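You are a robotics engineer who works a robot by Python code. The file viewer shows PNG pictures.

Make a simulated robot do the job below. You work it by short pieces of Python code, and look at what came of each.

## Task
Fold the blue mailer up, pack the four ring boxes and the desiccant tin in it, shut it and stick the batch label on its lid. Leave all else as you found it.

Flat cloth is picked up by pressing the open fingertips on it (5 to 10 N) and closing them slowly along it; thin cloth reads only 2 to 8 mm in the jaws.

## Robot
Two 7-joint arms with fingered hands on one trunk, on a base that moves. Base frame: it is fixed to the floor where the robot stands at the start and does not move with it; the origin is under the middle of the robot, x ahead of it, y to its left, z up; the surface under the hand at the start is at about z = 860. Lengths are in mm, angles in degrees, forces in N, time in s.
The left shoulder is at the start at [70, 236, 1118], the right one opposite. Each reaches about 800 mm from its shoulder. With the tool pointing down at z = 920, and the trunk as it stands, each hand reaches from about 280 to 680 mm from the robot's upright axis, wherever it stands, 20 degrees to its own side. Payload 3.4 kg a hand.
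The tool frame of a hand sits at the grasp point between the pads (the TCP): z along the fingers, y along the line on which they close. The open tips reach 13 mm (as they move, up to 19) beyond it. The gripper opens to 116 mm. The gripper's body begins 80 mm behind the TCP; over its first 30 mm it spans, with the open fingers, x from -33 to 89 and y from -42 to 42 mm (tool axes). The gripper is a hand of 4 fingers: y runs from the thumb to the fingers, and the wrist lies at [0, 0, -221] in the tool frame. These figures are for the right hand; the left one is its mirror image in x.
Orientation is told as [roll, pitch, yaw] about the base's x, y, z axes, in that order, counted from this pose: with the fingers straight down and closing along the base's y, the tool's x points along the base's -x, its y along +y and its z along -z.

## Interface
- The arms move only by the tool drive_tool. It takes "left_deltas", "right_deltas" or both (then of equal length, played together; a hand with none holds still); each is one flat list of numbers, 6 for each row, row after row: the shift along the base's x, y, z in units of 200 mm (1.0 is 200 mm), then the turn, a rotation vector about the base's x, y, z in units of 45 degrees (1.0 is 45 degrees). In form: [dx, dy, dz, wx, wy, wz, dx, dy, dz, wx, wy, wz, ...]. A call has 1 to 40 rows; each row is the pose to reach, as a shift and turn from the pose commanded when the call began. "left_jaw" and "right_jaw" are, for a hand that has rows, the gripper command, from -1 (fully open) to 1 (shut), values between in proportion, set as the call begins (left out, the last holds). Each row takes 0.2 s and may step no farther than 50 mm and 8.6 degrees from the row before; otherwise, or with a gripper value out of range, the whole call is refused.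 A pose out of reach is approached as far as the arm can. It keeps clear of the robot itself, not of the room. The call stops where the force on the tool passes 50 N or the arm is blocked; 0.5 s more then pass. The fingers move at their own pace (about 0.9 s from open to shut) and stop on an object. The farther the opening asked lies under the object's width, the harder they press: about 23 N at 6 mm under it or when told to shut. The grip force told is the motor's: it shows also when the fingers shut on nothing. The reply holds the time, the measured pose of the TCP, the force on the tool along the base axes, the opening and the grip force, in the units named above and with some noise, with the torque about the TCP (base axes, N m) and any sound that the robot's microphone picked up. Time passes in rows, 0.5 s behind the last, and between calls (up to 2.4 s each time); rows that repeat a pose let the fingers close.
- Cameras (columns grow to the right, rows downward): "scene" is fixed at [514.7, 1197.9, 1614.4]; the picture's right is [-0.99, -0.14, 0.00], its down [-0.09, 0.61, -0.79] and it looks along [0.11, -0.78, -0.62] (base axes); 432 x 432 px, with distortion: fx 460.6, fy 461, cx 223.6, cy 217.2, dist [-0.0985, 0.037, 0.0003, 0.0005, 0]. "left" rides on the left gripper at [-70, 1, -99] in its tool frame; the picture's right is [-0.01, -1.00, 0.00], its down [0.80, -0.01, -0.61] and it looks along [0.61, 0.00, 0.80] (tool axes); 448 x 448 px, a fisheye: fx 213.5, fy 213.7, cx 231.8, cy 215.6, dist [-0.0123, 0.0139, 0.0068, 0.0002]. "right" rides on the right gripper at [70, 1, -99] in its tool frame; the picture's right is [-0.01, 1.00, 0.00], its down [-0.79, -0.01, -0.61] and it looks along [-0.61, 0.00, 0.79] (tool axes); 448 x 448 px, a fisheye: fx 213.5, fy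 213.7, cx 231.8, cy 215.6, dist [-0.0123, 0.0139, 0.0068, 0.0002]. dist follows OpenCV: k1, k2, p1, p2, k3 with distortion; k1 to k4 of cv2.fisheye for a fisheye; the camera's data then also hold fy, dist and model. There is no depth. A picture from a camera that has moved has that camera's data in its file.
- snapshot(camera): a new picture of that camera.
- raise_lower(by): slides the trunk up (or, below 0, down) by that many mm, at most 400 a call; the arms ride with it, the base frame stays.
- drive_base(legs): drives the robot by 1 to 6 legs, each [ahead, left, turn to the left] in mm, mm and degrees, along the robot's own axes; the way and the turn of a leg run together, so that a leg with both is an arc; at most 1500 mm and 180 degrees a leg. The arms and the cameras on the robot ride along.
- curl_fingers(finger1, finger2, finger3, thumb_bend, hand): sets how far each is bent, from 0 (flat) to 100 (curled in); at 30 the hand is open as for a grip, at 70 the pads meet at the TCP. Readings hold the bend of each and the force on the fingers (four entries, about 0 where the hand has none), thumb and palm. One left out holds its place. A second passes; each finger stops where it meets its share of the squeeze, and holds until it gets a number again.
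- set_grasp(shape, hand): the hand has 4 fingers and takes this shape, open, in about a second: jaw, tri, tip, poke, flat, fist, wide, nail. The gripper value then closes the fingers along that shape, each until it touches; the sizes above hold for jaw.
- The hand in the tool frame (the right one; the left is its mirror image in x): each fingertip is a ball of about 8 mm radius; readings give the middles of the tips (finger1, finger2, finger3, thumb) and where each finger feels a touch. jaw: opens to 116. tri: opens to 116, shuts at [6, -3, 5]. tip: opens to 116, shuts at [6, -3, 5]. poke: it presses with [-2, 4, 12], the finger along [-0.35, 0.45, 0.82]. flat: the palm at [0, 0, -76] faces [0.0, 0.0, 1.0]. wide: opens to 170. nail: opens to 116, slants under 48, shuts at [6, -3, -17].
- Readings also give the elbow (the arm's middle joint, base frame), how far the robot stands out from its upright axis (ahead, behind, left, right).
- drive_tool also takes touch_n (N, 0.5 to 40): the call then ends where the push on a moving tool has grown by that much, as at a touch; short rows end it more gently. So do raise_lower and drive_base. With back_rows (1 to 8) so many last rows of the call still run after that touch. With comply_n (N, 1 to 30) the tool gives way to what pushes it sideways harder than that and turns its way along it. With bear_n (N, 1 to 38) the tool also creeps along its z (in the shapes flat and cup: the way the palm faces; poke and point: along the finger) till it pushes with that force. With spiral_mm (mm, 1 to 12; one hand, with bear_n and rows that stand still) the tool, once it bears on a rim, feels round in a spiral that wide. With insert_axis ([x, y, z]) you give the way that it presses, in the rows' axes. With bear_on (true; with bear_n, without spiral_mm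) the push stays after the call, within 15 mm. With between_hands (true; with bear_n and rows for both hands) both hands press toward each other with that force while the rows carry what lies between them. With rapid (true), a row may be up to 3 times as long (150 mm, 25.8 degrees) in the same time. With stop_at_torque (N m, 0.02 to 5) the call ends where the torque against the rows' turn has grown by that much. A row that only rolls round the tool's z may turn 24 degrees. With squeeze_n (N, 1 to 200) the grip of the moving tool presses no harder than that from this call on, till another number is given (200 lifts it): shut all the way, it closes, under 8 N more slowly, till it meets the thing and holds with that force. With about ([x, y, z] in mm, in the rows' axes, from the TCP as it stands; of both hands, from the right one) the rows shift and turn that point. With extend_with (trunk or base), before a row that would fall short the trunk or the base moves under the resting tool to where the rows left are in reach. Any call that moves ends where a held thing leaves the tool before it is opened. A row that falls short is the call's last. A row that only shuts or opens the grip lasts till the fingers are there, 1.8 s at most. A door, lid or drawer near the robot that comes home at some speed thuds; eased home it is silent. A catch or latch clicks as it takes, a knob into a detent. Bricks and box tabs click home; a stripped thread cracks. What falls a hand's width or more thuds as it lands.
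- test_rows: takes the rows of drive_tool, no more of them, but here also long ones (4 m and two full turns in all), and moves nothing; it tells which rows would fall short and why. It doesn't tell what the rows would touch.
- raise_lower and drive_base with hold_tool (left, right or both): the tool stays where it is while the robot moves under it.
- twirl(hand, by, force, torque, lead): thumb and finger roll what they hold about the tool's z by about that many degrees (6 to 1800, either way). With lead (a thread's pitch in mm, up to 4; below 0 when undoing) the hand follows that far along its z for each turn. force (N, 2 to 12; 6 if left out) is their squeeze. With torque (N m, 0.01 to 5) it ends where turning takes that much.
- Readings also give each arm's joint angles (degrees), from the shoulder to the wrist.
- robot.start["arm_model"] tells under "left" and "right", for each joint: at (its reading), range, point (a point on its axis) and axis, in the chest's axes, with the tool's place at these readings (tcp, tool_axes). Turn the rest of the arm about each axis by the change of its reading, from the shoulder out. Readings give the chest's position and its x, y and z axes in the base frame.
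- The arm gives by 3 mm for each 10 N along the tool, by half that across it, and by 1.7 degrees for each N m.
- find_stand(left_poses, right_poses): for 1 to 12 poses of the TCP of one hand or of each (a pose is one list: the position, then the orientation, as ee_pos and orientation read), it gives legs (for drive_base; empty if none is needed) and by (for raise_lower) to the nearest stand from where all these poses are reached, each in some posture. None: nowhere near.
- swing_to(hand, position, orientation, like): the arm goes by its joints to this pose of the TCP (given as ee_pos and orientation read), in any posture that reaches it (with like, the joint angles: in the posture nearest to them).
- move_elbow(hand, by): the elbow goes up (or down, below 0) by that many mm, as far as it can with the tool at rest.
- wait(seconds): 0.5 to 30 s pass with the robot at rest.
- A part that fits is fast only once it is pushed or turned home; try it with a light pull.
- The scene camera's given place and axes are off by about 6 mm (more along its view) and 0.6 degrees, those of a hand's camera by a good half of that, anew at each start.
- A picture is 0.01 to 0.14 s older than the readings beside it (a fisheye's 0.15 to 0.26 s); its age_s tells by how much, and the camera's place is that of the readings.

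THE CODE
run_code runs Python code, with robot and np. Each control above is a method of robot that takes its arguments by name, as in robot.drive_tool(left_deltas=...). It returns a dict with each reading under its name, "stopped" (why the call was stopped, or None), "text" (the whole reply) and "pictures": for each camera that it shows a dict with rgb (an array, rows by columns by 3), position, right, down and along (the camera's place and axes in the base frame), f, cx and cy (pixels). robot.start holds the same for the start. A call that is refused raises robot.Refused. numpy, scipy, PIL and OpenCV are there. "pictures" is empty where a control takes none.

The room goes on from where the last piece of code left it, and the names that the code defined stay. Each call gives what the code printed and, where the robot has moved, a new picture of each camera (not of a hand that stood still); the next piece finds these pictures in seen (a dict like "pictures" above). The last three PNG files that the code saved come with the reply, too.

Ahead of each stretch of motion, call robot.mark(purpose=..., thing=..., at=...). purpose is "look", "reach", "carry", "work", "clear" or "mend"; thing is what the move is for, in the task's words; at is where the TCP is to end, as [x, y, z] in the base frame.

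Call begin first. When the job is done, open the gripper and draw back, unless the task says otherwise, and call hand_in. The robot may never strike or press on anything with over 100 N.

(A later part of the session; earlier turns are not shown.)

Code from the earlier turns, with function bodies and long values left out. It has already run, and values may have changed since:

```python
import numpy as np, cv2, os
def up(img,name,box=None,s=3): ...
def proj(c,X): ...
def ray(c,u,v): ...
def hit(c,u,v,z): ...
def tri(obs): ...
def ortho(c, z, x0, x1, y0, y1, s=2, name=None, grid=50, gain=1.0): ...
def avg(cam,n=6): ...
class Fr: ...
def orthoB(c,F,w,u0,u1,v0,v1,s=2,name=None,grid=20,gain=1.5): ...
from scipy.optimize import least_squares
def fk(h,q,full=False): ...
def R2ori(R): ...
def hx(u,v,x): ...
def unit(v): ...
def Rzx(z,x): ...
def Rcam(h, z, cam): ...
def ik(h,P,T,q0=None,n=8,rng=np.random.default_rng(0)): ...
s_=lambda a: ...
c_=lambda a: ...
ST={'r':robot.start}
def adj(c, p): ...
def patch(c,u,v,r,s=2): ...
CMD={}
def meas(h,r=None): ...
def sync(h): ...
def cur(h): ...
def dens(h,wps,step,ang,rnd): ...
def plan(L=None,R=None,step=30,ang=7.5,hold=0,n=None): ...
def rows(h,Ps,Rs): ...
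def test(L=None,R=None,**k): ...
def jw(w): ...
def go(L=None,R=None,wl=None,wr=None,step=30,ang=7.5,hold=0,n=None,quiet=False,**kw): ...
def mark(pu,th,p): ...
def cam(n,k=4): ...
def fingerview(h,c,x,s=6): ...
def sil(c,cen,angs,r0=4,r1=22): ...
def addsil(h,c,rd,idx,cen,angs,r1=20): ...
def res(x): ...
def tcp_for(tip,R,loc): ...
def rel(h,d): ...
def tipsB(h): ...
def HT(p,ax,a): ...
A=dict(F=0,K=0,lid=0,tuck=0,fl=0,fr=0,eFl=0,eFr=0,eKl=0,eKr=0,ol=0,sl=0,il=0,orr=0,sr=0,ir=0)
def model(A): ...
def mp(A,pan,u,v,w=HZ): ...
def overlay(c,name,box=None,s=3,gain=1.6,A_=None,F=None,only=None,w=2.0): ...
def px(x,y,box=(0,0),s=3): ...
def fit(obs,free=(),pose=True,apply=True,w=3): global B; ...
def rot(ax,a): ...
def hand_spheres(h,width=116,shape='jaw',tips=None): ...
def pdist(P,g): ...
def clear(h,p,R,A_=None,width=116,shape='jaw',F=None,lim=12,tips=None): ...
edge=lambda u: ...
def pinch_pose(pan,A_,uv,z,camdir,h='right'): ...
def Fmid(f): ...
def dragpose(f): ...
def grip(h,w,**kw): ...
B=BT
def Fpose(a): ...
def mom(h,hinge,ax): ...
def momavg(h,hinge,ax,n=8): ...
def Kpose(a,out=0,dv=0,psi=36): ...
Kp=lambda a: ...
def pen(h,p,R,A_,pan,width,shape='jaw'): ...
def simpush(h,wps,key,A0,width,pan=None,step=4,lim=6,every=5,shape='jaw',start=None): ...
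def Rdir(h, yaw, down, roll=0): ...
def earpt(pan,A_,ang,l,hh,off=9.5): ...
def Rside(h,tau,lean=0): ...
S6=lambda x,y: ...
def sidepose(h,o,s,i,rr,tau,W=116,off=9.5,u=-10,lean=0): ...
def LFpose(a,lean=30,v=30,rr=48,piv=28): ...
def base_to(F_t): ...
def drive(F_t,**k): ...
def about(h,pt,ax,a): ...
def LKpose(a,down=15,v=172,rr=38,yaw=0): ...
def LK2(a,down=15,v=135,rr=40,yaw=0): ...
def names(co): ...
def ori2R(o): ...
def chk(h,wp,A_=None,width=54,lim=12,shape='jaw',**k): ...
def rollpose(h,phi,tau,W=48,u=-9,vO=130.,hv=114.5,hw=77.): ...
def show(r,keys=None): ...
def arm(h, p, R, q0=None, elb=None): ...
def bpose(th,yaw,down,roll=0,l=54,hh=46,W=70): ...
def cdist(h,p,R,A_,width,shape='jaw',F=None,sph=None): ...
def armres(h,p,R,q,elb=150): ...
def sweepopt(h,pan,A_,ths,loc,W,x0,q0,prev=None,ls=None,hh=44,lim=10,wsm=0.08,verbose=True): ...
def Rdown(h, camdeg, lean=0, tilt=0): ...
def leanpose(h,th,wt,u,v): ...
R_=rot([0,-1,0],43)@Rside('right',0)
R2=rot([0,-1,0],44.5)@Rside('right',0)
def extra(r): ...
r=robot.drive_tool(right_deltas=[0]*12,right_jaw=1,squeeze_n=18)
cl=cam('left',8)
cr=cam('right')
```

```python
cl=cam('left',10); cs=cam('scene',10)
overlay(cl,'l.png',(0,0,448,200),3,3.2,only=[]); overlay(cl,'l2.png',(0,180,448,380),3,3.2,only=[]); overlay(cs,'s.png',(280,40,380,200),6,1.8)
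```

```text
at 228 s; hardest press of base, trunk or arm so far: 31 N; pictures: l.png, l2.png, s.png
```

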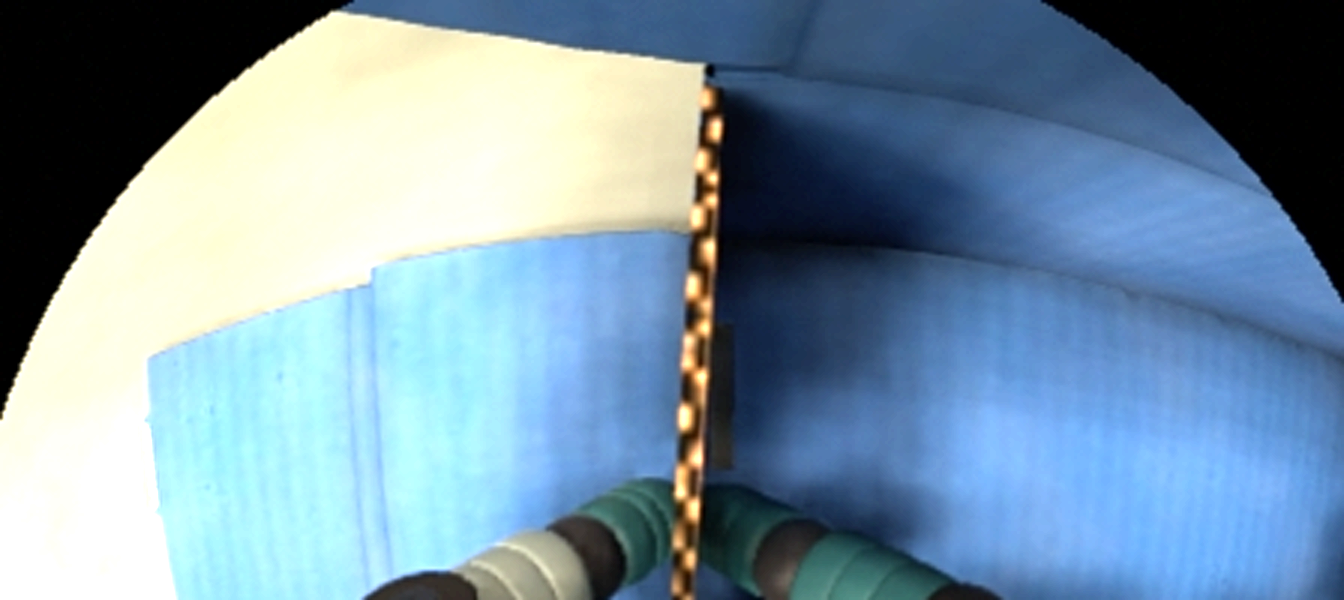

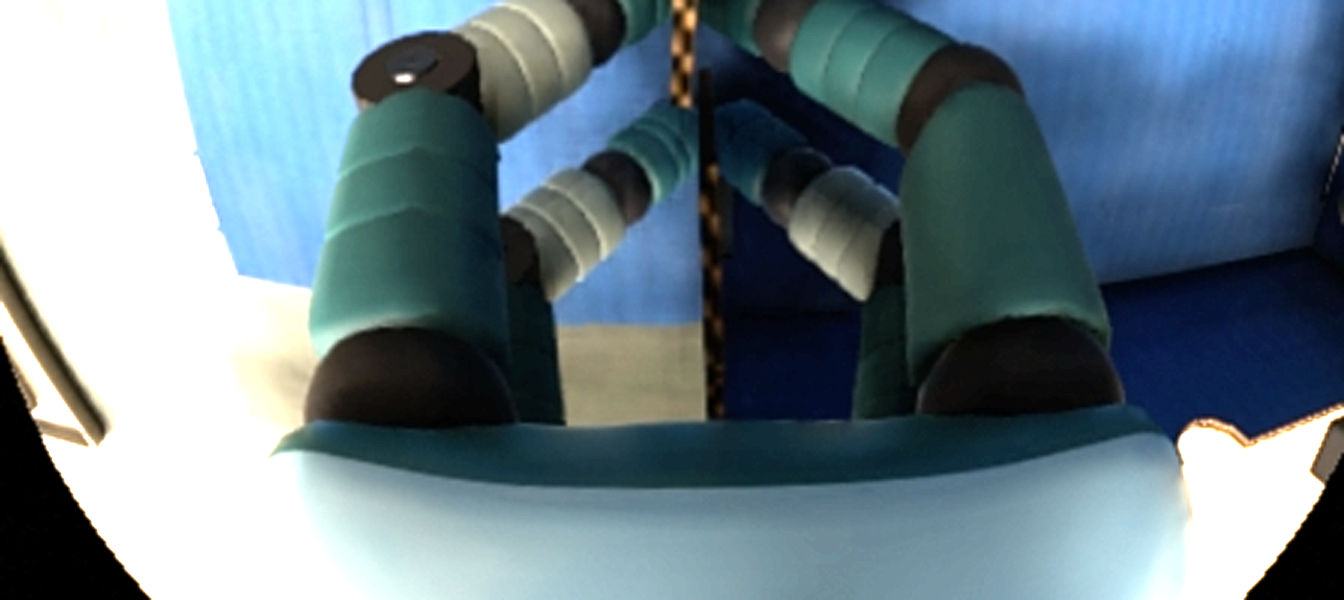

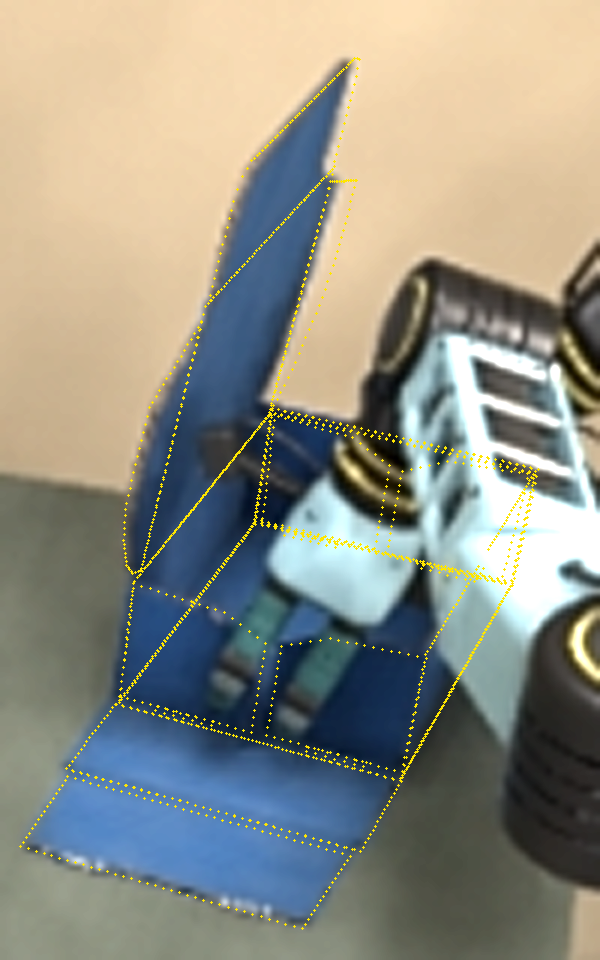

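```python
def fit2(pts,lines,free=(),pose=True,apply=True,prior=0.02):
    global B
    def F_(x): return Fr(*B.w([x[0],x[1],0])[:2],B.a+x[2]) if pose else B
    def f(x):
        a=dict(A); a.update(zip(free,x[3:])); T,_=model(a); F=F_(x); res=[]
        def P(pn,p): return F.w((T[pn]@[p[0],p[1],p[2] if len(p)>2 else 3,1])[:3])
        for c,pn,p,uv in pts: res+=list(proj(c,P(pn,p))-uv)
        for c,pn,p1,p2,uvs in lines:
            n=np.cross(P(pn,p1)-c['position'],P(pn,p2)-c['position']); n/=np.linalg.norm(n)
            for uv in uvs:
                d=np.array(ray(c,*uv),float).ravel()[-3:]; res.append(c['f']*n@d/np.linalg.norm(d))
        return np.r_[res,x[:3]*prior]
    r=least_squares(f,np.r_[0,0,0,[A[k] for k in free]].astype(float),loss='soft_l1')
    print('fit',r.x[:3].round(1),{k:round(float(v),1) for k,v in zip(free,r.x[3:])},'res',r.fun[:-3].round(1))
    if apply: A.update(zip(free,r.x[3:])); B=F_(r.x)
P1=lambda x,y: px(x,y,(0,0),3); P2=lambda x,y: px(x,y,(0,180),3)
pts=[(cl,'ol',(78,194),P1(372,268)),(cl,'il',(72,272),P1(148,358)),(cl,'il',(-72,272),P2(238,275)),(cl,'F',(-150.5,-11,1.5),P2(1250,443)),(cl,'lid',(150.5,110,3),P1(790,72))]
lines=[(cl,'base',(76,-100),(76,100),[P1(760,240),P1(900,250),P1(1100,283),P1(1330,348)]),(cl,'K',(150.5,-100),(150.5,100),[P1(850,81),P1(1000,107),P1(1240,190)]),
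(cl,'base',(-76,-100),(-76,100),[P2(760,312),P2(1110,286),P2(1310,248)]),(cl,'F',(-150.5,-100,1.5),(-150.5,100,1.5),[P2(1340,407)]),(cl,'ol',(78,130),(78,190),[P1(680,231),P1(520,238)]),(cl,'ol',(-78,130),(-78,190),[P2(690,325),P2(570,325)])]
fit2(pts,lines,('F','K'),apply=False)
```

```text
fit [5.1 1.  1.5] {'F': 86.9, 'K': 90.4} res [ 1.9  0.   0.2 -0.9  0.3  0.2 -2.8 -0.2 -0.4  1.6  0.3  0.1  0.7  2.1
  0.1 -0.3 -1.9 -0.3 -2.9 -2.7 -1.4  0.5  2.  -2.1 -2.3]
at 228 s; hardest press of base, trunk or arm so far: 31 N; pictures: none, as the robot has not moved
```

```python
fit2(pts,lines,('F','K'),apply=True)
r=robot.drive_tool(right_deltas=[0]*6,right_jaw=1,squeeze_n=3); show(r); extra(r)
sync('left')
r=go(L=[(rel('left',[1.0,0,-7]),rot([0,-1,0],0.8)@cur('left')[1])],n=3,hold=2); extra(r)
cl=cam('left',8); cr=cam('right'); overlay(cl,'l.png',(408,205,448,295),10,5,only=[]); overlay(cr,'r.png',None,2,2.5,only=[]); print(tipsB('left'))
```

```text
fit [5.1 1.  1.5] {'F': 86.9, 'K': 90.4} res [ 1.9  0.   0.2 -0.9  0.3  0.2 -2.8 -0.2 -0.4  1.6  0.3  0.1  0.7  2.1
  0.1 -0.3 -1.9 -0.3 -2.9 -2.7 -1.4  0.5  2.  -2.1 -2.3]
t 228.8 stopped: None
L box [ -2.1 116.3  25.4] z [ 0.3  -0.   -0.95] x [-0.95  0.01 -0.3 ] F [ 2.8 -0.2 12. ] T [-0.01 -0.06  0.01] w 0.0 g 11.8 ff [13.1, 10.3, 10.3, 0.0, 13.0, 0.0] q [83, 50, -81, 121, -109, 89, -22] elb [-201.  389.  208.]
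R box [   4.1 -118.2   30.6] z [ 0.66 -0.01 -0.75] x [-0.75  0.02 -0.66] F [ 0.2 -0.5 33.7] T [-0.06  2.21 -0.12] w 13.3 g 3.9 ff [1.5, 2.6, 3.5, 0.0, 3.0, 29.2] q [80, 38, -88, 131, 40, -95, 3] elb [-147. -416.  188.]
  >> left_touch: [[-17.7, 5.4, 3.4], [17.5, 1.8, 3.5], [19.2, -1.9, 3.8], [-18.2, 2.5, 3.8]]
  >> right_touch: [[17.6, 2.4, 3.9], [-19.1, 4.7, 2.5], [-17.8, -5.2, 3.0], [18.4, -7.2, 2.8]]
[] ['stopped', 'text', 'clock', "right joints allow a turn about the tool's z of", 'hardest press of base, trunk or arm so far', 'pictures']
  off left 2.5 0.2
t 229.9 stopped: None
L box [ -1.6 117.6  23.9] z [ 0.32 -0.   -0.95] x [-0.95  0.01 -0.32] F [ 0.6 -0.1 23.5] T [ 0.07 -0.24 -0.01] w 0.0 g 12.1 ff [15.9, 11.2, 11.1, 0.1, 15.9, 0.0] q [82, 50, -81, 122, -110, 88, -21] elb [-207.  392.  205.]
R box [   2.7 -117.2   30.1] z [ 0.66 -0.01 -0.75] x [-0.75  0.02 -0.66] F [ 1.8 -0.1 31.7] T [-0.08  2.28 -0.08] w 13.2 g 3.1 ff [0.6, 0.9, 1.3, 0.0, 1.9, 30.1] q [80, 38, -88, 131, 40, -95, 3] elb [-147. -416.  188.]
  >> left_touch: [[-17.9, 5.2, 3.8], [18.4, 0.4, 4.1], [19.7, -1.8, 4.2], [-18.3, 2.0, 3.1]]
  >> right_touch: [[18.1, 3.5, 2.8], [-18.2, 3.9, 4.3], [-18.2, -5.2, 4.1], [17.3, -6.3, 4.6]]
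[] ['stopped', 'text', 'clock', "left joints allow a turn about the tool's z of", 'hardest press of base, trunk or arm so far', 'pictures']
[[ 17.9 128.1  26. ]
 [-18.7 123.1  14.9]
 [-18.1 111.   13.2]
 [ 16.4 114.3  26.7]]
at 230 s; hardest press of base, trunk or arm so far: 31 N; pictures: scene, l.png, r.png
```

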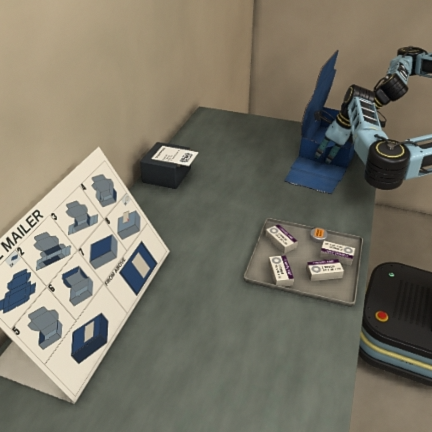

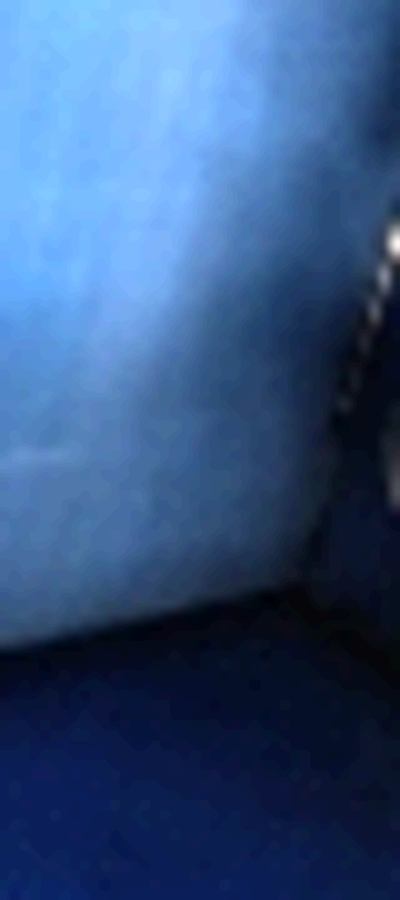

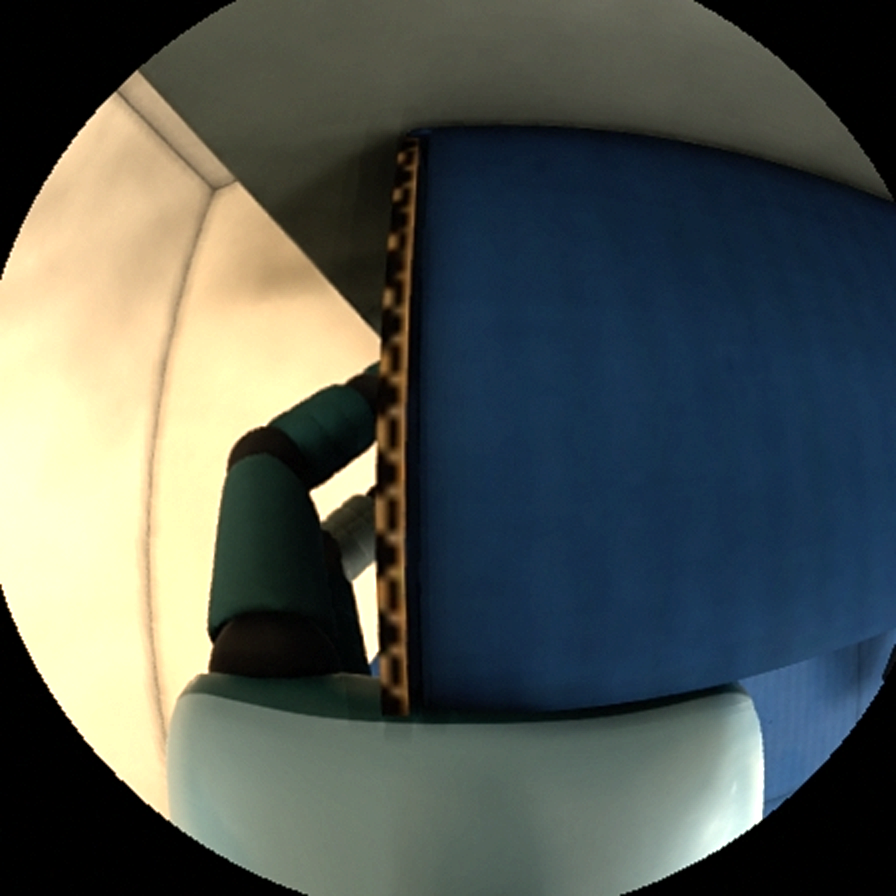

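```python
r=robot.drive_tool(right_deltas=[0,0,-1.3/200,0,0,0, 0,0,-2.6/200,0,0,0, 0,0,-4/200,0,0,0, 0,0,-4/200,0,0,0],right_jaw=1,squeeze_n=6); show(r); extra(r)
cl=cam('left',8); cr=cam('right'); overlay(cl,'l.png',(408,205,448,295),10,5,only=[]); overlay(cr,'r.png',None,2,2.5,only=[])
```

```text
t 231.1 stopped: None
L box [ -1.7 117.3  23.9] z [ 0.33 -0.   -0.95] x [-0.95  0.01 -0.33] F [ 1.8  0.6 22. ] T [ 0.09 -0.28  0.02] w 0.0 g 12.0 ff [15.7, 11.1, 11.1, 0.1, 15.8, 0.1] q [82, 50, -81, 122, -110, 88, -21] elb [-207.  392.  205.]
R box [   2.6 -117.7   28.5] z [ 0.65 -0.01 -0.76] x [-0.76  0.02 -0.65] F [ 3.9 -2.7 42.2] T [-0.08  2.7  -0.11] w 13.3 g 6.0 ff [2.6, 2.9, 4.7, 0.1, 4.8, 36.9] q [79, 38, -88, 131, 40, -95, 3] elb [-144. -419.  188.]
  >> left_touch: [[-18.1, 5.6, 3.9], [18.4, 1.1, 3.4], [19.2, -2.6, 3.8], [-18.9, 2.2, 2.7]]
  >> right_touch: [[18.0, 2.9, 3.1], [-18.8, 3.5, 3.2], [-18.6, -6.0, 2.3], [19.5, -6.6, 3.3]]
[] ['stopped', 'text', 'clock', "right joints allow a turn about the tool's z of", 'hardest press of base, trunk or arm so far', 'pictures']
at 231 s; hardest press of base, trunk or arm so far: 31 N; pictures: scene, l.png, r.png
```

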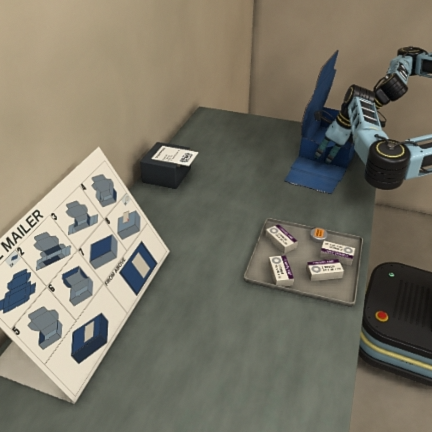

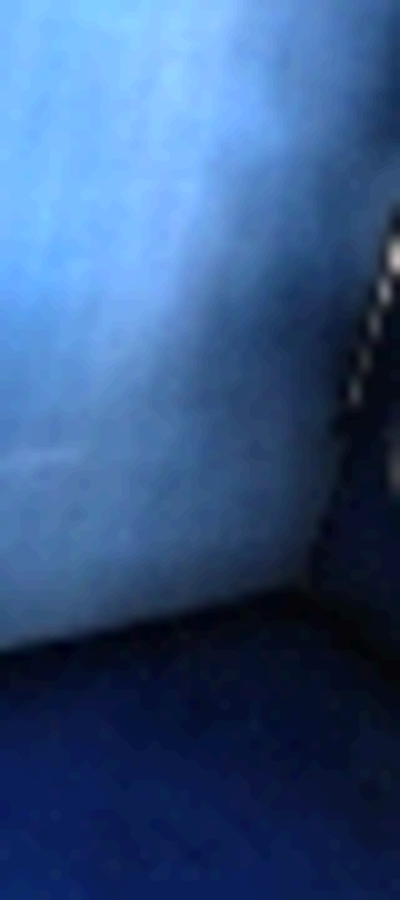

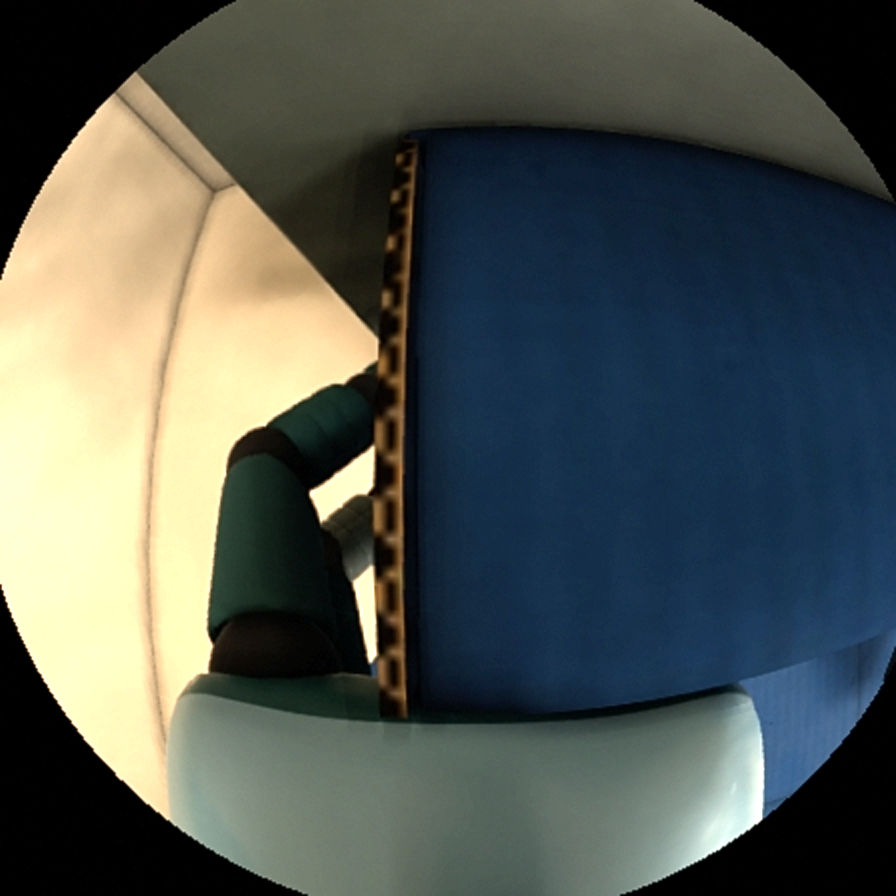

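```python
r=robot.drive_tool(right_deltas=[0,0,8/200,0,0,0],right_jaw=1,squeeze_n=2); show(r); extra(r); sync('right')
r=go(R=[(np.array([0,-117.5,39]),rot([0,-1,0],35)@Rside('right',0))],n=3,hold=1); extra(r)
cl=cam('left',8); cr=cam('right'); overlay(cl,'l.png',(408,205,448,295),10,5,only=[]); overlay(cr,'r.png',(160,240,280,340),8,4,only=[]); print(tipsB('right'))
```

```text
t 231.9 stopped: None
L box [ -1.6 117.7  23.9] z [ 0.32 -0.   -0.95] x [-0.95  0.01 -0.32] F [ 0.4  0.  22.7] T [ 0.06 -0.21  0.  ] w 0.0 g 12.6 ff [15.7, 11.1, 11.2, 0.0, 16.1, 0.0] q [82, 50, -81, 122, -110, 88, -21] elb [-206.  393.  205.]
R box [   3.2 -117.4   31. ] z [ 0.66 -0.02 -0.75] x [-0.75  0.02 -0.67] F [-0.9  1.3 22.2] T [-0.05  1.85 -0.06] w 11.2 g 2.0 ff [0.8, 1.2, 1.3, 0.1, 1.5, 23.4] q [80, 38, -88, 131, 40, -96, 3] elb [-144. -419.  188.]
  >> left_touch: [[-17.6, 5.1, 4.1], [18.8, 1.3, 4.3], [18.6, -1.4, 3.8], [-19.0, 3.0, 3.1]]
  >> right_touch: [[17.8, 2.8, 4.7], [-19.3, 4.4, 3.9], [-18.6, -5.2, 3.7], [18.5, -5.7, 4.1]]
[] ['stopped', 'text', 'clock', "right joints allow a turn about the tool's z of", 'hardest press of base, trunk or arm so far', 'pictures']
  off right 3.5 0.8
t 233.1 stopped: None
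L box [ -1.3 117.4  23.6] z [ 0.32 -0.   -0.95] x [-0.95  0.01 -0.32] F [-4.   0.6 24. ] T [ 0.08 -0.27  0.03] w 0.0 g 11.8 ff [16.4, 11.1, 11.3, 0.0, 16.4, 0.1] q [82, 50, -81, 122, -110, 88, -21] elb [-206.  393.  205.]
R box [   1.4 -119.    36.2] z [ 0.56 -0.01 -0.83] x [-0.83 -0.   -0.56] F [ 0.   0.6 -0.9] T [0.   0.02 0.  ] w 11.3 g 2.0 ff [0.9, 0.8, 0.4, 0.1, 0.3, 0.1] q [81, 38, -83, 128, 50, -95, -2] elb [-145. -421.  195.]
  >> left_touch: [[-17.0, 4.4, 4.5], [17.3, 0.3, 3.9], [19.0, -1.6, 4.0], [-19.1, 1.8, 2.8]]
  >> right_touch: [[18.9, 5.4, 4.3], [-19.2, 5.2, 4.0], [-19.1, -5.4, 3.8], [18.4, -4.9, 4.2]]
[] ['stopped', 'text', 'clock', "right joints allow a turn about the tool's z of", 'hardest press of base, trunk or arm so far', 'pictures']
[[ -11.7 -106.9   22.2]
 [  19.2 -106.5   42.9]
 [  19.2 -131.    44.4]
 [ -12.5 -132.    23.1]]
at 233 s; hardest press of base, trunk or arm so far: 31 N; pictures: scene, right, l.png, r.png
```

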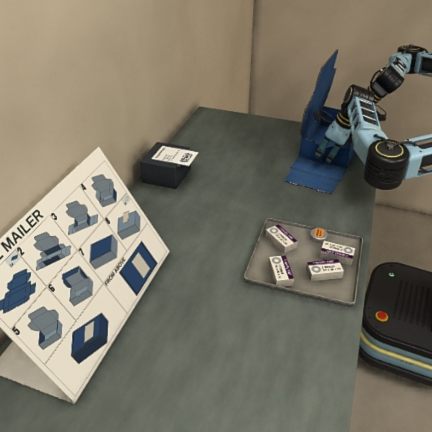

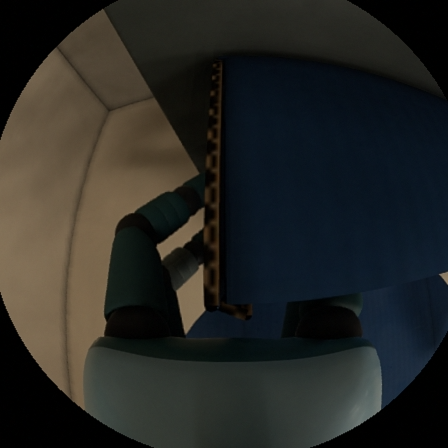

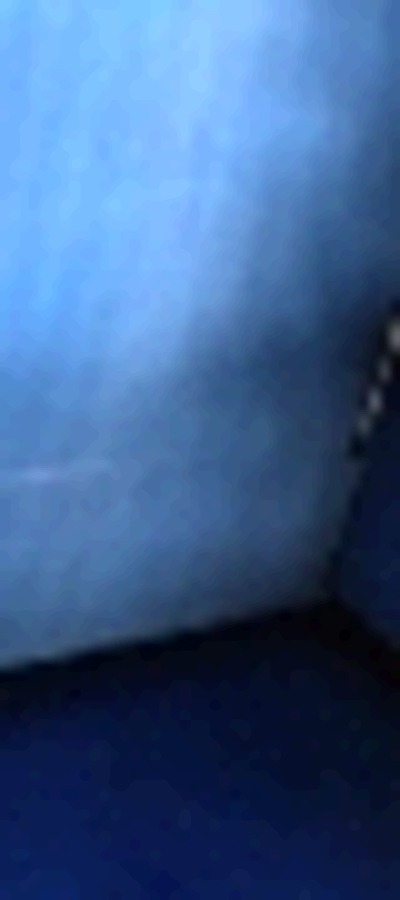

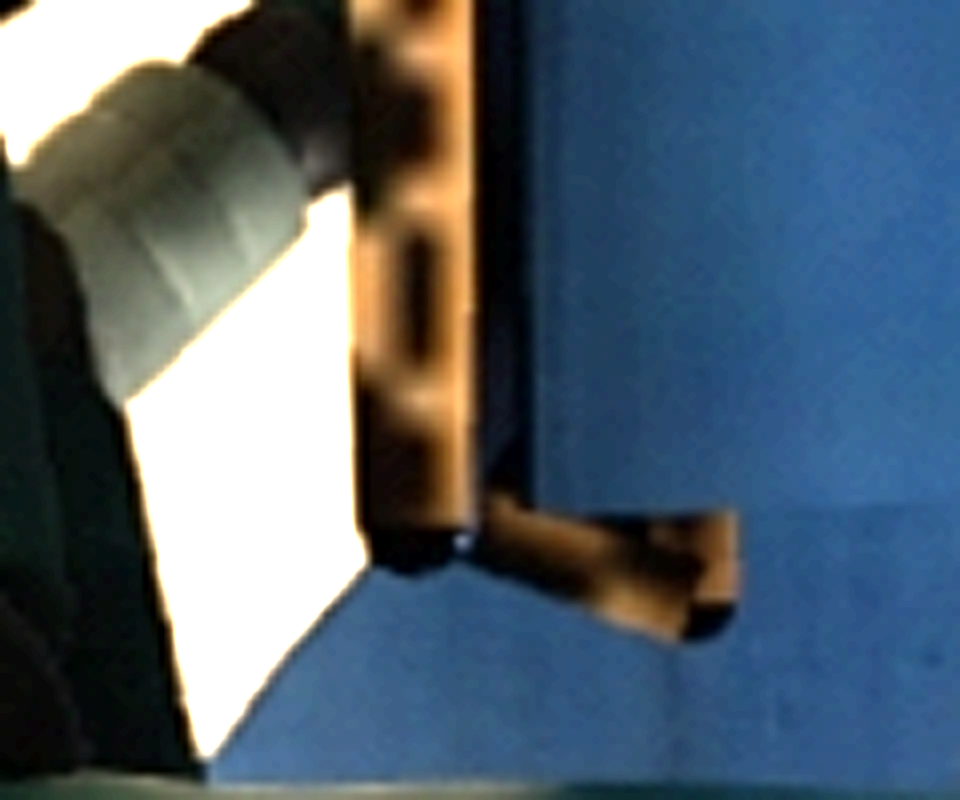

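```python
_snap=robot.snapshot
def avg(n,k=4):
    rs=[_snap(camera=n) for i in range(k)]
    for r_ in rs:
        if r_['text'].strip()!='taken': print('SNAP:',r_['text'])
    c=dict(rs[-1]['pictures'][n]); c['rgb']=np.mean([r_['pictures'][n]['rgb'].astype(float) for r_ in rs],0).round().astype(np.uint8); return c
r=grip('right',28); show(r); extra(r)
cl=cam('left',8); cr=cam('right'); overlay(cl,'l.png',(408,205,448,295),10,5,only=[]); overlay(cr,'r.png',(160,240,280,340),8,4,only=[]); print(tipsB('right'))
```

```text
t 234.1 stopped: None
L box [ -1.3 117.2  23.5] z [ 0.32 -0.   -0.95] x [-0.95  0.01 -0.32] F [-3.5  1.4 23.7] T [ 0.09 -0.28  0.03] w 0.0 g 11.7 ff [16.7, 11.1, 11.2, 0.0, 16.7, 0.0] q [82, 50, -81, 122, -110, 88, -21] elb [-206.  393.  205.]
R box [   2.2 -119.2   37.5] z [ 0.56 -0.01 -0.83] x [-0.83 -0.   -0.56] F [0.5 0.6 0.6] T [-0.01  0.04 -0.06] w 29.4 g 0.1 ff [0.4, 0.1, 0.0, 0.0, 0.1, 0.0] q [81, 38, -83, 128, 50, -95, -2] elb [-145. -421.  195.]
  >> left_touch: [[-18.0, 4.7, 4.0], [17.8, 1.2, 4.2], [19.7, -2.4, 4.9], [-18.6, 2.3, 3.3]]
  >> right_touch: [[18.7, 16.1, 5.9], -, -, -]
[] ['stopped', 'text', 'clock', "right joints allow a turn about the tool's z of", 'hardest press of base, trunk or arm so far', 'pictures']
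[[ -10.5  -94.7   21.5]
 [  20.8  -96.8   45.6]
 [  20.2 -142.    44.8]
 [ -11.3 -141.1   23.4]]
at 234 s; hardest press of base, trunk or arm so far: 31 N; pictures: scene, right, l.png, r.png
```

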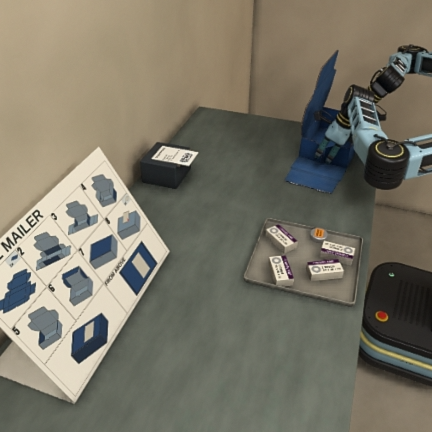

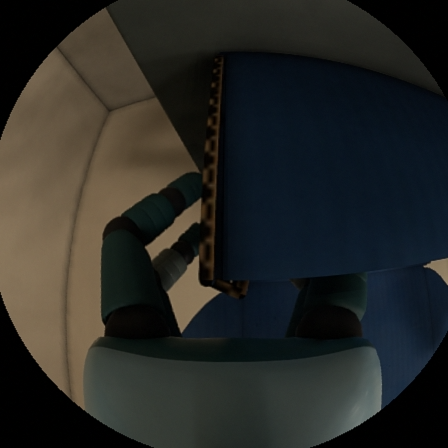

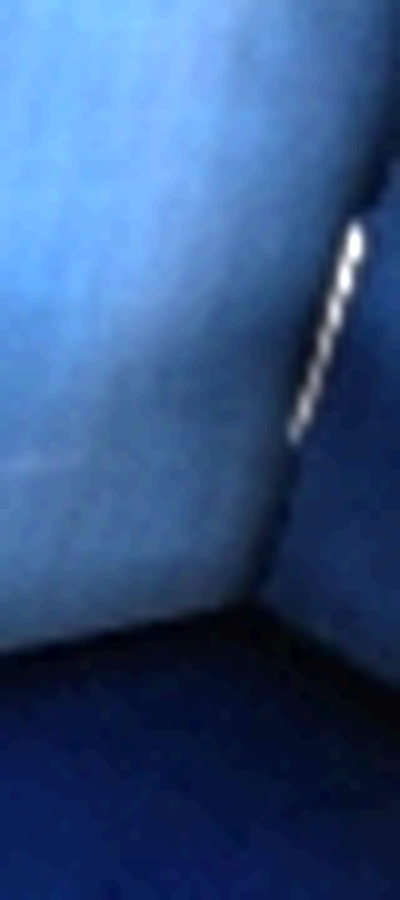

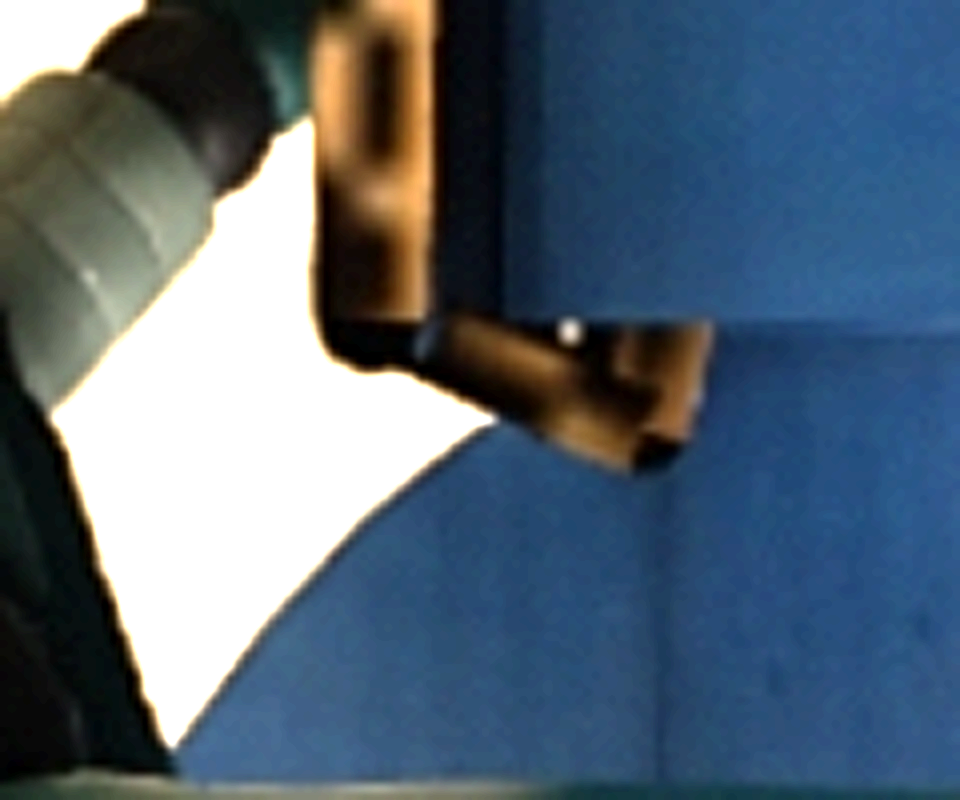

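```python
def avg(n,k=4):
    rs=[_snap(camera=n) for i in range(k)]
    for r_ in rs:
        if r_['text'].strip()!='taken': print('SNAP:',r_['text'])
    cs_=[r_['pictures'][n] for r_ in rs]; c=dict(cs_[-1]); c['rgb']=np.mean([k_['rgb'].astype(float) for k_ in cs_],0).round().astype(np.uint8)
    for key in ['position','right','down','along']: c[key]=np.mean([k_[key] for k_ in cs_],0)
    return c
cr=cam('right',6); A.update(orr=89,sr=69,ir=103,F=90,K=90)
overlay(cr,'r.png',(150,30,448,320),3.4,4,only=['F','orr','sr','ir'],w=1.5); print(B.b(cr['position']))
```

```text
[-118.89176655 -115.52188101   76.00773356]
at 234 s; hardest press of base, trunk or arm so far: 31 N; pictures: r.png
```

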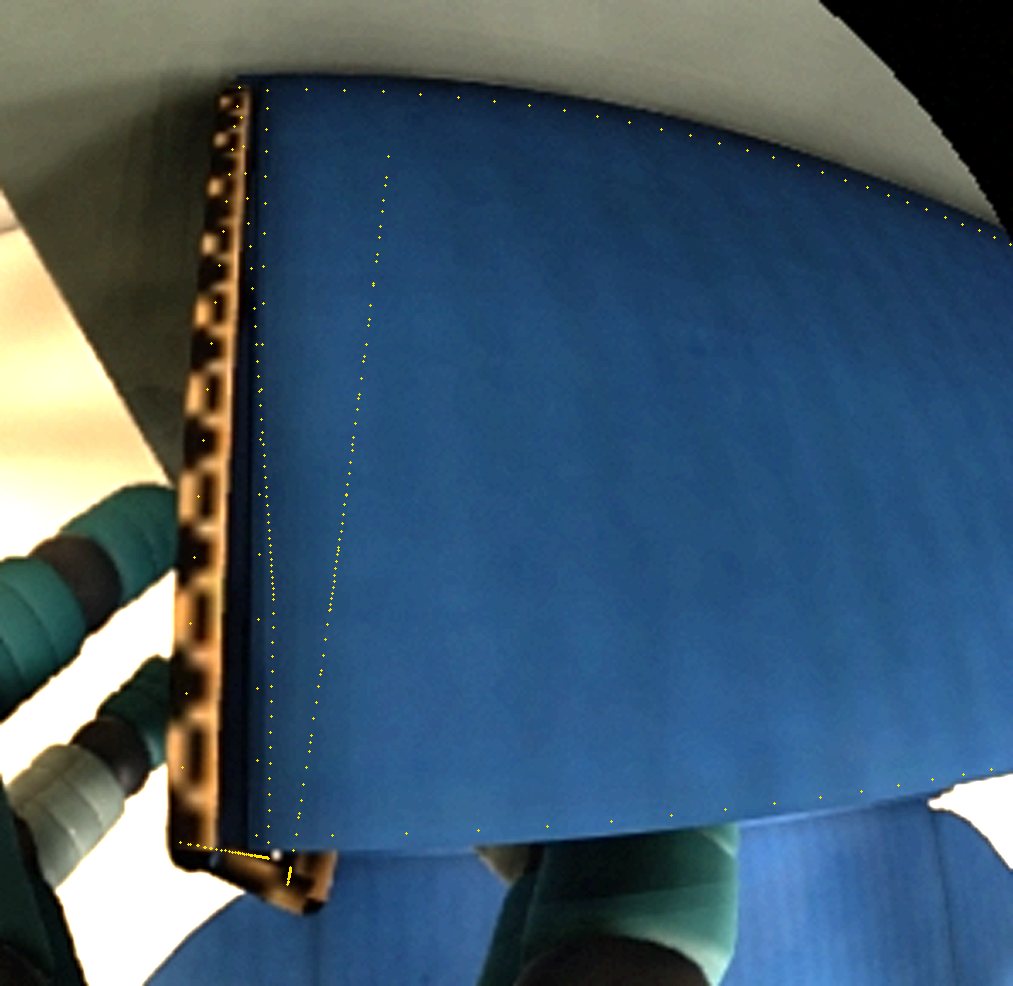

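```python
sync('right'); R_=rot([0,-1,0],41)@Rside('right',0)
mark('mend','mailer right inner wall tabs',[17,-117,30])
r=go(R=[(np.array([18,-117,36]),R_)],n=2)
r=grip('right',0,squeeze_n=4); show(r)
r=go(R=[(np.array([19.5,-117,19.5]),rot([0,-1,0],43)@Rside('right',0))],n=7,hold=2); extra(r)
cl=cam('left',8); cr=cam('right'); overlay(cl,'l.png',(408,205,448,295),10,5,only=[]); overlay(cr,'r.png',None,2,3,only=[]); print(tipsB('right'))
```

```text
t 235.1 stopped: None
L box [ -1.2 117.3  23.5] z [ 0.32 -0.   -0.95] x [-0.95  0.01 -0.32] F [-2.1  0.4 23.6] T [ 0.06 -0.28  0.  ] w 0.0 g 11.8 ff [16.7, 11.2, 11.3, 0.0, 16.8, 0.0] q [82, 50, -81, 122, -110, 88, -21] elb [-206.  393.  205.]
R box [  17.9 -116.1   34.9] z [ 0.66  0.01 -0.75] x [-0.75 -0.   -0.66] F [-0.7 -0.   0.4] T [ 0.01 -0.01 -0.01] w 28.7 g 0.1 ff [0.6, 0.0, 0.1, 0.1, 0.1, 0.0] q [80, 39, -86, 129, 41, -93, -1] elb [-151. -422.  191.]
  >> left_touch: [[-17.4, 4.7, 4.0], [18.1, 1.0, 4.4], [18.1, -1.4, 4.4], [-19.1, 1.4, 2.4]]
  >> right_touch: [[19.7, 15.0, 5.5], -, -, -]
t 236.6 stopped: None
L box [ -0.8 116.3  22.7] z [ 0.32 -0.   -0.95] x [-0.95  0.01 -0.32] F [-4.2  0.9 24.2] T [ 0.05 -0.25  0.06] w 0.0 g 11.9 ff [16.7, 11.2, 11.5, 0.0, 16.7, 0.1] q [82, 50, -81, 122, -110, 88, -21] elb [-206.  393.  205.]
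R box [  18.5 -116.5   34.5] z [ 0.66  0.01 -0.75] x [-0.75 -0.   -0.66] F [ 0.3 -2.8  0.7] T [-0.05 -0.02  0.01] w 15.4 g 4.1 ff [0.4, 1.7, 2.7, 0.0, 2.1, 0.1] q [80, 39, -86, 129, 41, -93, -1] elb [-150. -424.  189.]
  >> left_touch: [[-19.0, 4.0, 3.9], [18.0, 0.8, 3.8], [18.8, -2.0, 4.4], [-19.0, 1.9, 3.4]]
  >> right_touch: [[20.0, 8.1, 4.5], [-18.3, 5.9, 3.8], [-19.2, -5.6, 4.1], [19.1, -5.5, 3.7]]
  off right 2.7 0.8
t 238.6 stopped: None
L box [ -1.2 116.3  22.7] z [ 0.32  0.   -0.95] x [-0.95  0.01 -0.32] F [ 1.1  0.6 22.6] T [ 0.06 -0.25  0.01] w 0.0 g 12.1 ff [16.3, 11.0, 11.2, 0.0, 16.2, 0.0] q [82, 50, -81, 122, -110, 88, -21] elb [-206.  393.  205.]
R box [  17.1 -116.9   29.3] z [ 0.65  0.01 -0.76] x [-0.76  0.   -0.65] F [ 2.8 -5.1 31.8] T [0.15 1.99 0.18] w 15.2 g 3.6 ff [0.0, 2.1, 2.5, 0.0, 2.5, 26.7] q [79, 39, -86, 129, 41, -92, -1] elb [-149. -424.  188.]
  >> left_touch: [[-18.0, 4.5, 4.0], [17.3, 1.3, 3.5], [18.4, -1.9, 4.2], [-19.5, 2.5, 3.9]]
  >> right_touch: [-, [-18.0, 5.9, 3.6], [-18.8, -6.3, 4.1], [18.3, -5.7, 3.5]]
[] ['stopped', 'text', 'clock', "right joints allow a turn about the tool's z of", 'hardest press of base, trunk or arm so far', 'pictures']
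[[   3.6 -102.5   15. ]
 [  33.3 -105.1   40.5]
 [  33.5 -128.9   39.6]
 [   5.  -128.4   15.7]]
at 239 s; hardest press of base, trunk or arm so far: 31 N; pictures: scene, right, l.png, r.png
```

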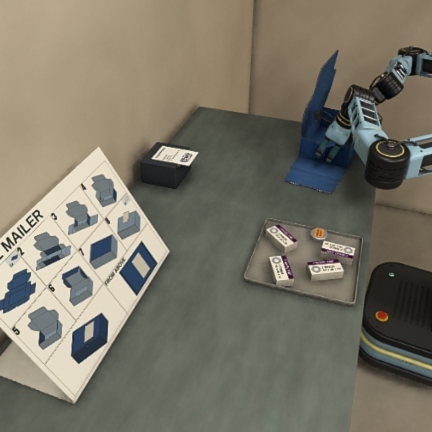

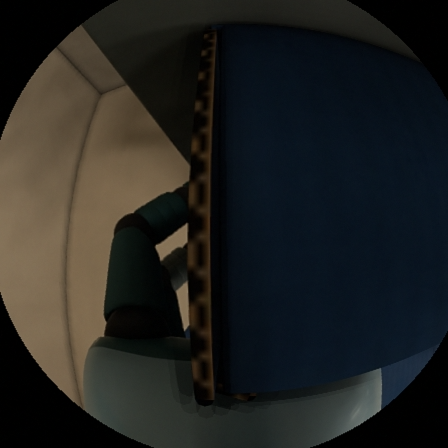

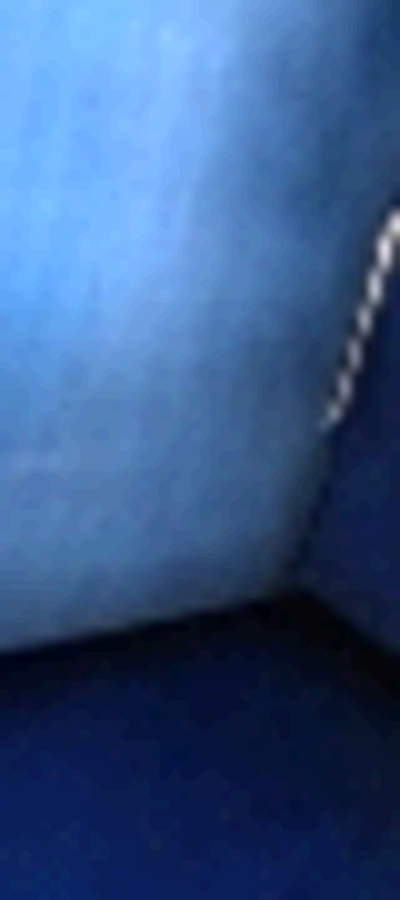

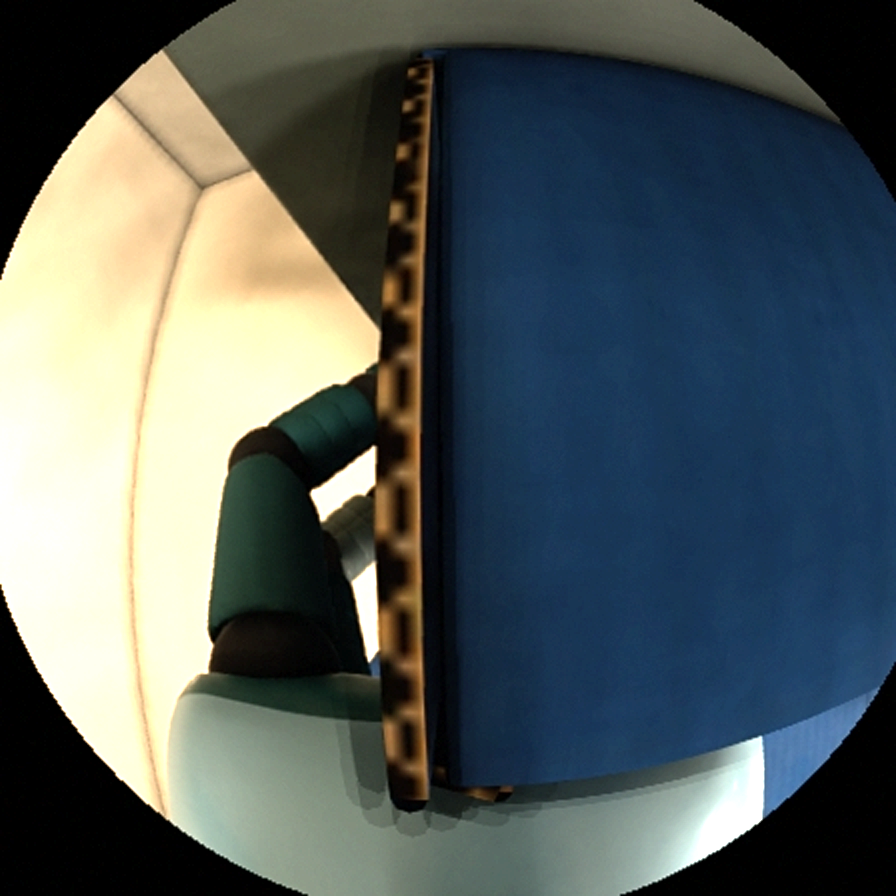

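```python
r=robot.drive_tool(right_deltas=[0]*18,right_jaw=1,squeeze_n=14); show(r); extra(r)
cl=cam('left',8); cr=cam('right'); overlay(cl,'l.png',(408,205,448,295),10,5,only=[]); overlay(cr,'r.png',(170,340,290,440),8,4,only=[]); print(tipsB('right'))
```

```text
t 239.4 stopped: None
L box [ -1.2 116.1  22.7] z [ 0.32  0.   -0.95] x [-0.95  0.01 -0.32] F [ 0.7  0.2 22.5] T [ 0.06 -0.23  0.03] w 0.0 g 12.3 ff [16.4, 11.1, 11.0, 0.0, 16.2, 0.1] q [82, 50, -81, 122, -110, 88, -21] elb [-206.  393.  205.]
R box [  17.3 -118.7   27.4] z [ 0.64  0.01 -0.76] x [-0.76  0.   -0.64] F [ 1.4 -6.1 29.2] T [0.03 2.06 0.13] w 13.7 g 13.6 ff [6.5, 9.7, 10.6, 0.1, 11.0, 29.1] q [79, 39, -86, 128, 41, -92, -1] elb [-149. -424.  188.]
  >> left_touch: [[-17.7, 5.4, 3.3], [19.5, 1.4, 4.0], [19.0, -2.4, 3.6], [-19.1, 1.9, 2.6]]
  >> right_touch: [[18.5, 4.2, 2.2], [-19.1, 4.3, 2.6], [-18.8, -4.9, 3.0], [17.6, -5.8, 3.3]]
[] ['stopped', 'text', 'clock', "right joints allow a turn about the tool's z of", 'hardest press of base, trunk or arm so far', 'pictures']
[[   3.4 -108.6   14.8]
 [  33.5 -108.4   37. ]
 [  33.7 -128.4   37.9]
 [   5.6 -130.4   14.4]]
at 239 s; hardest press of base, trunk or arm so far: 31 N; pictures: scene, l.png, r.png
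```

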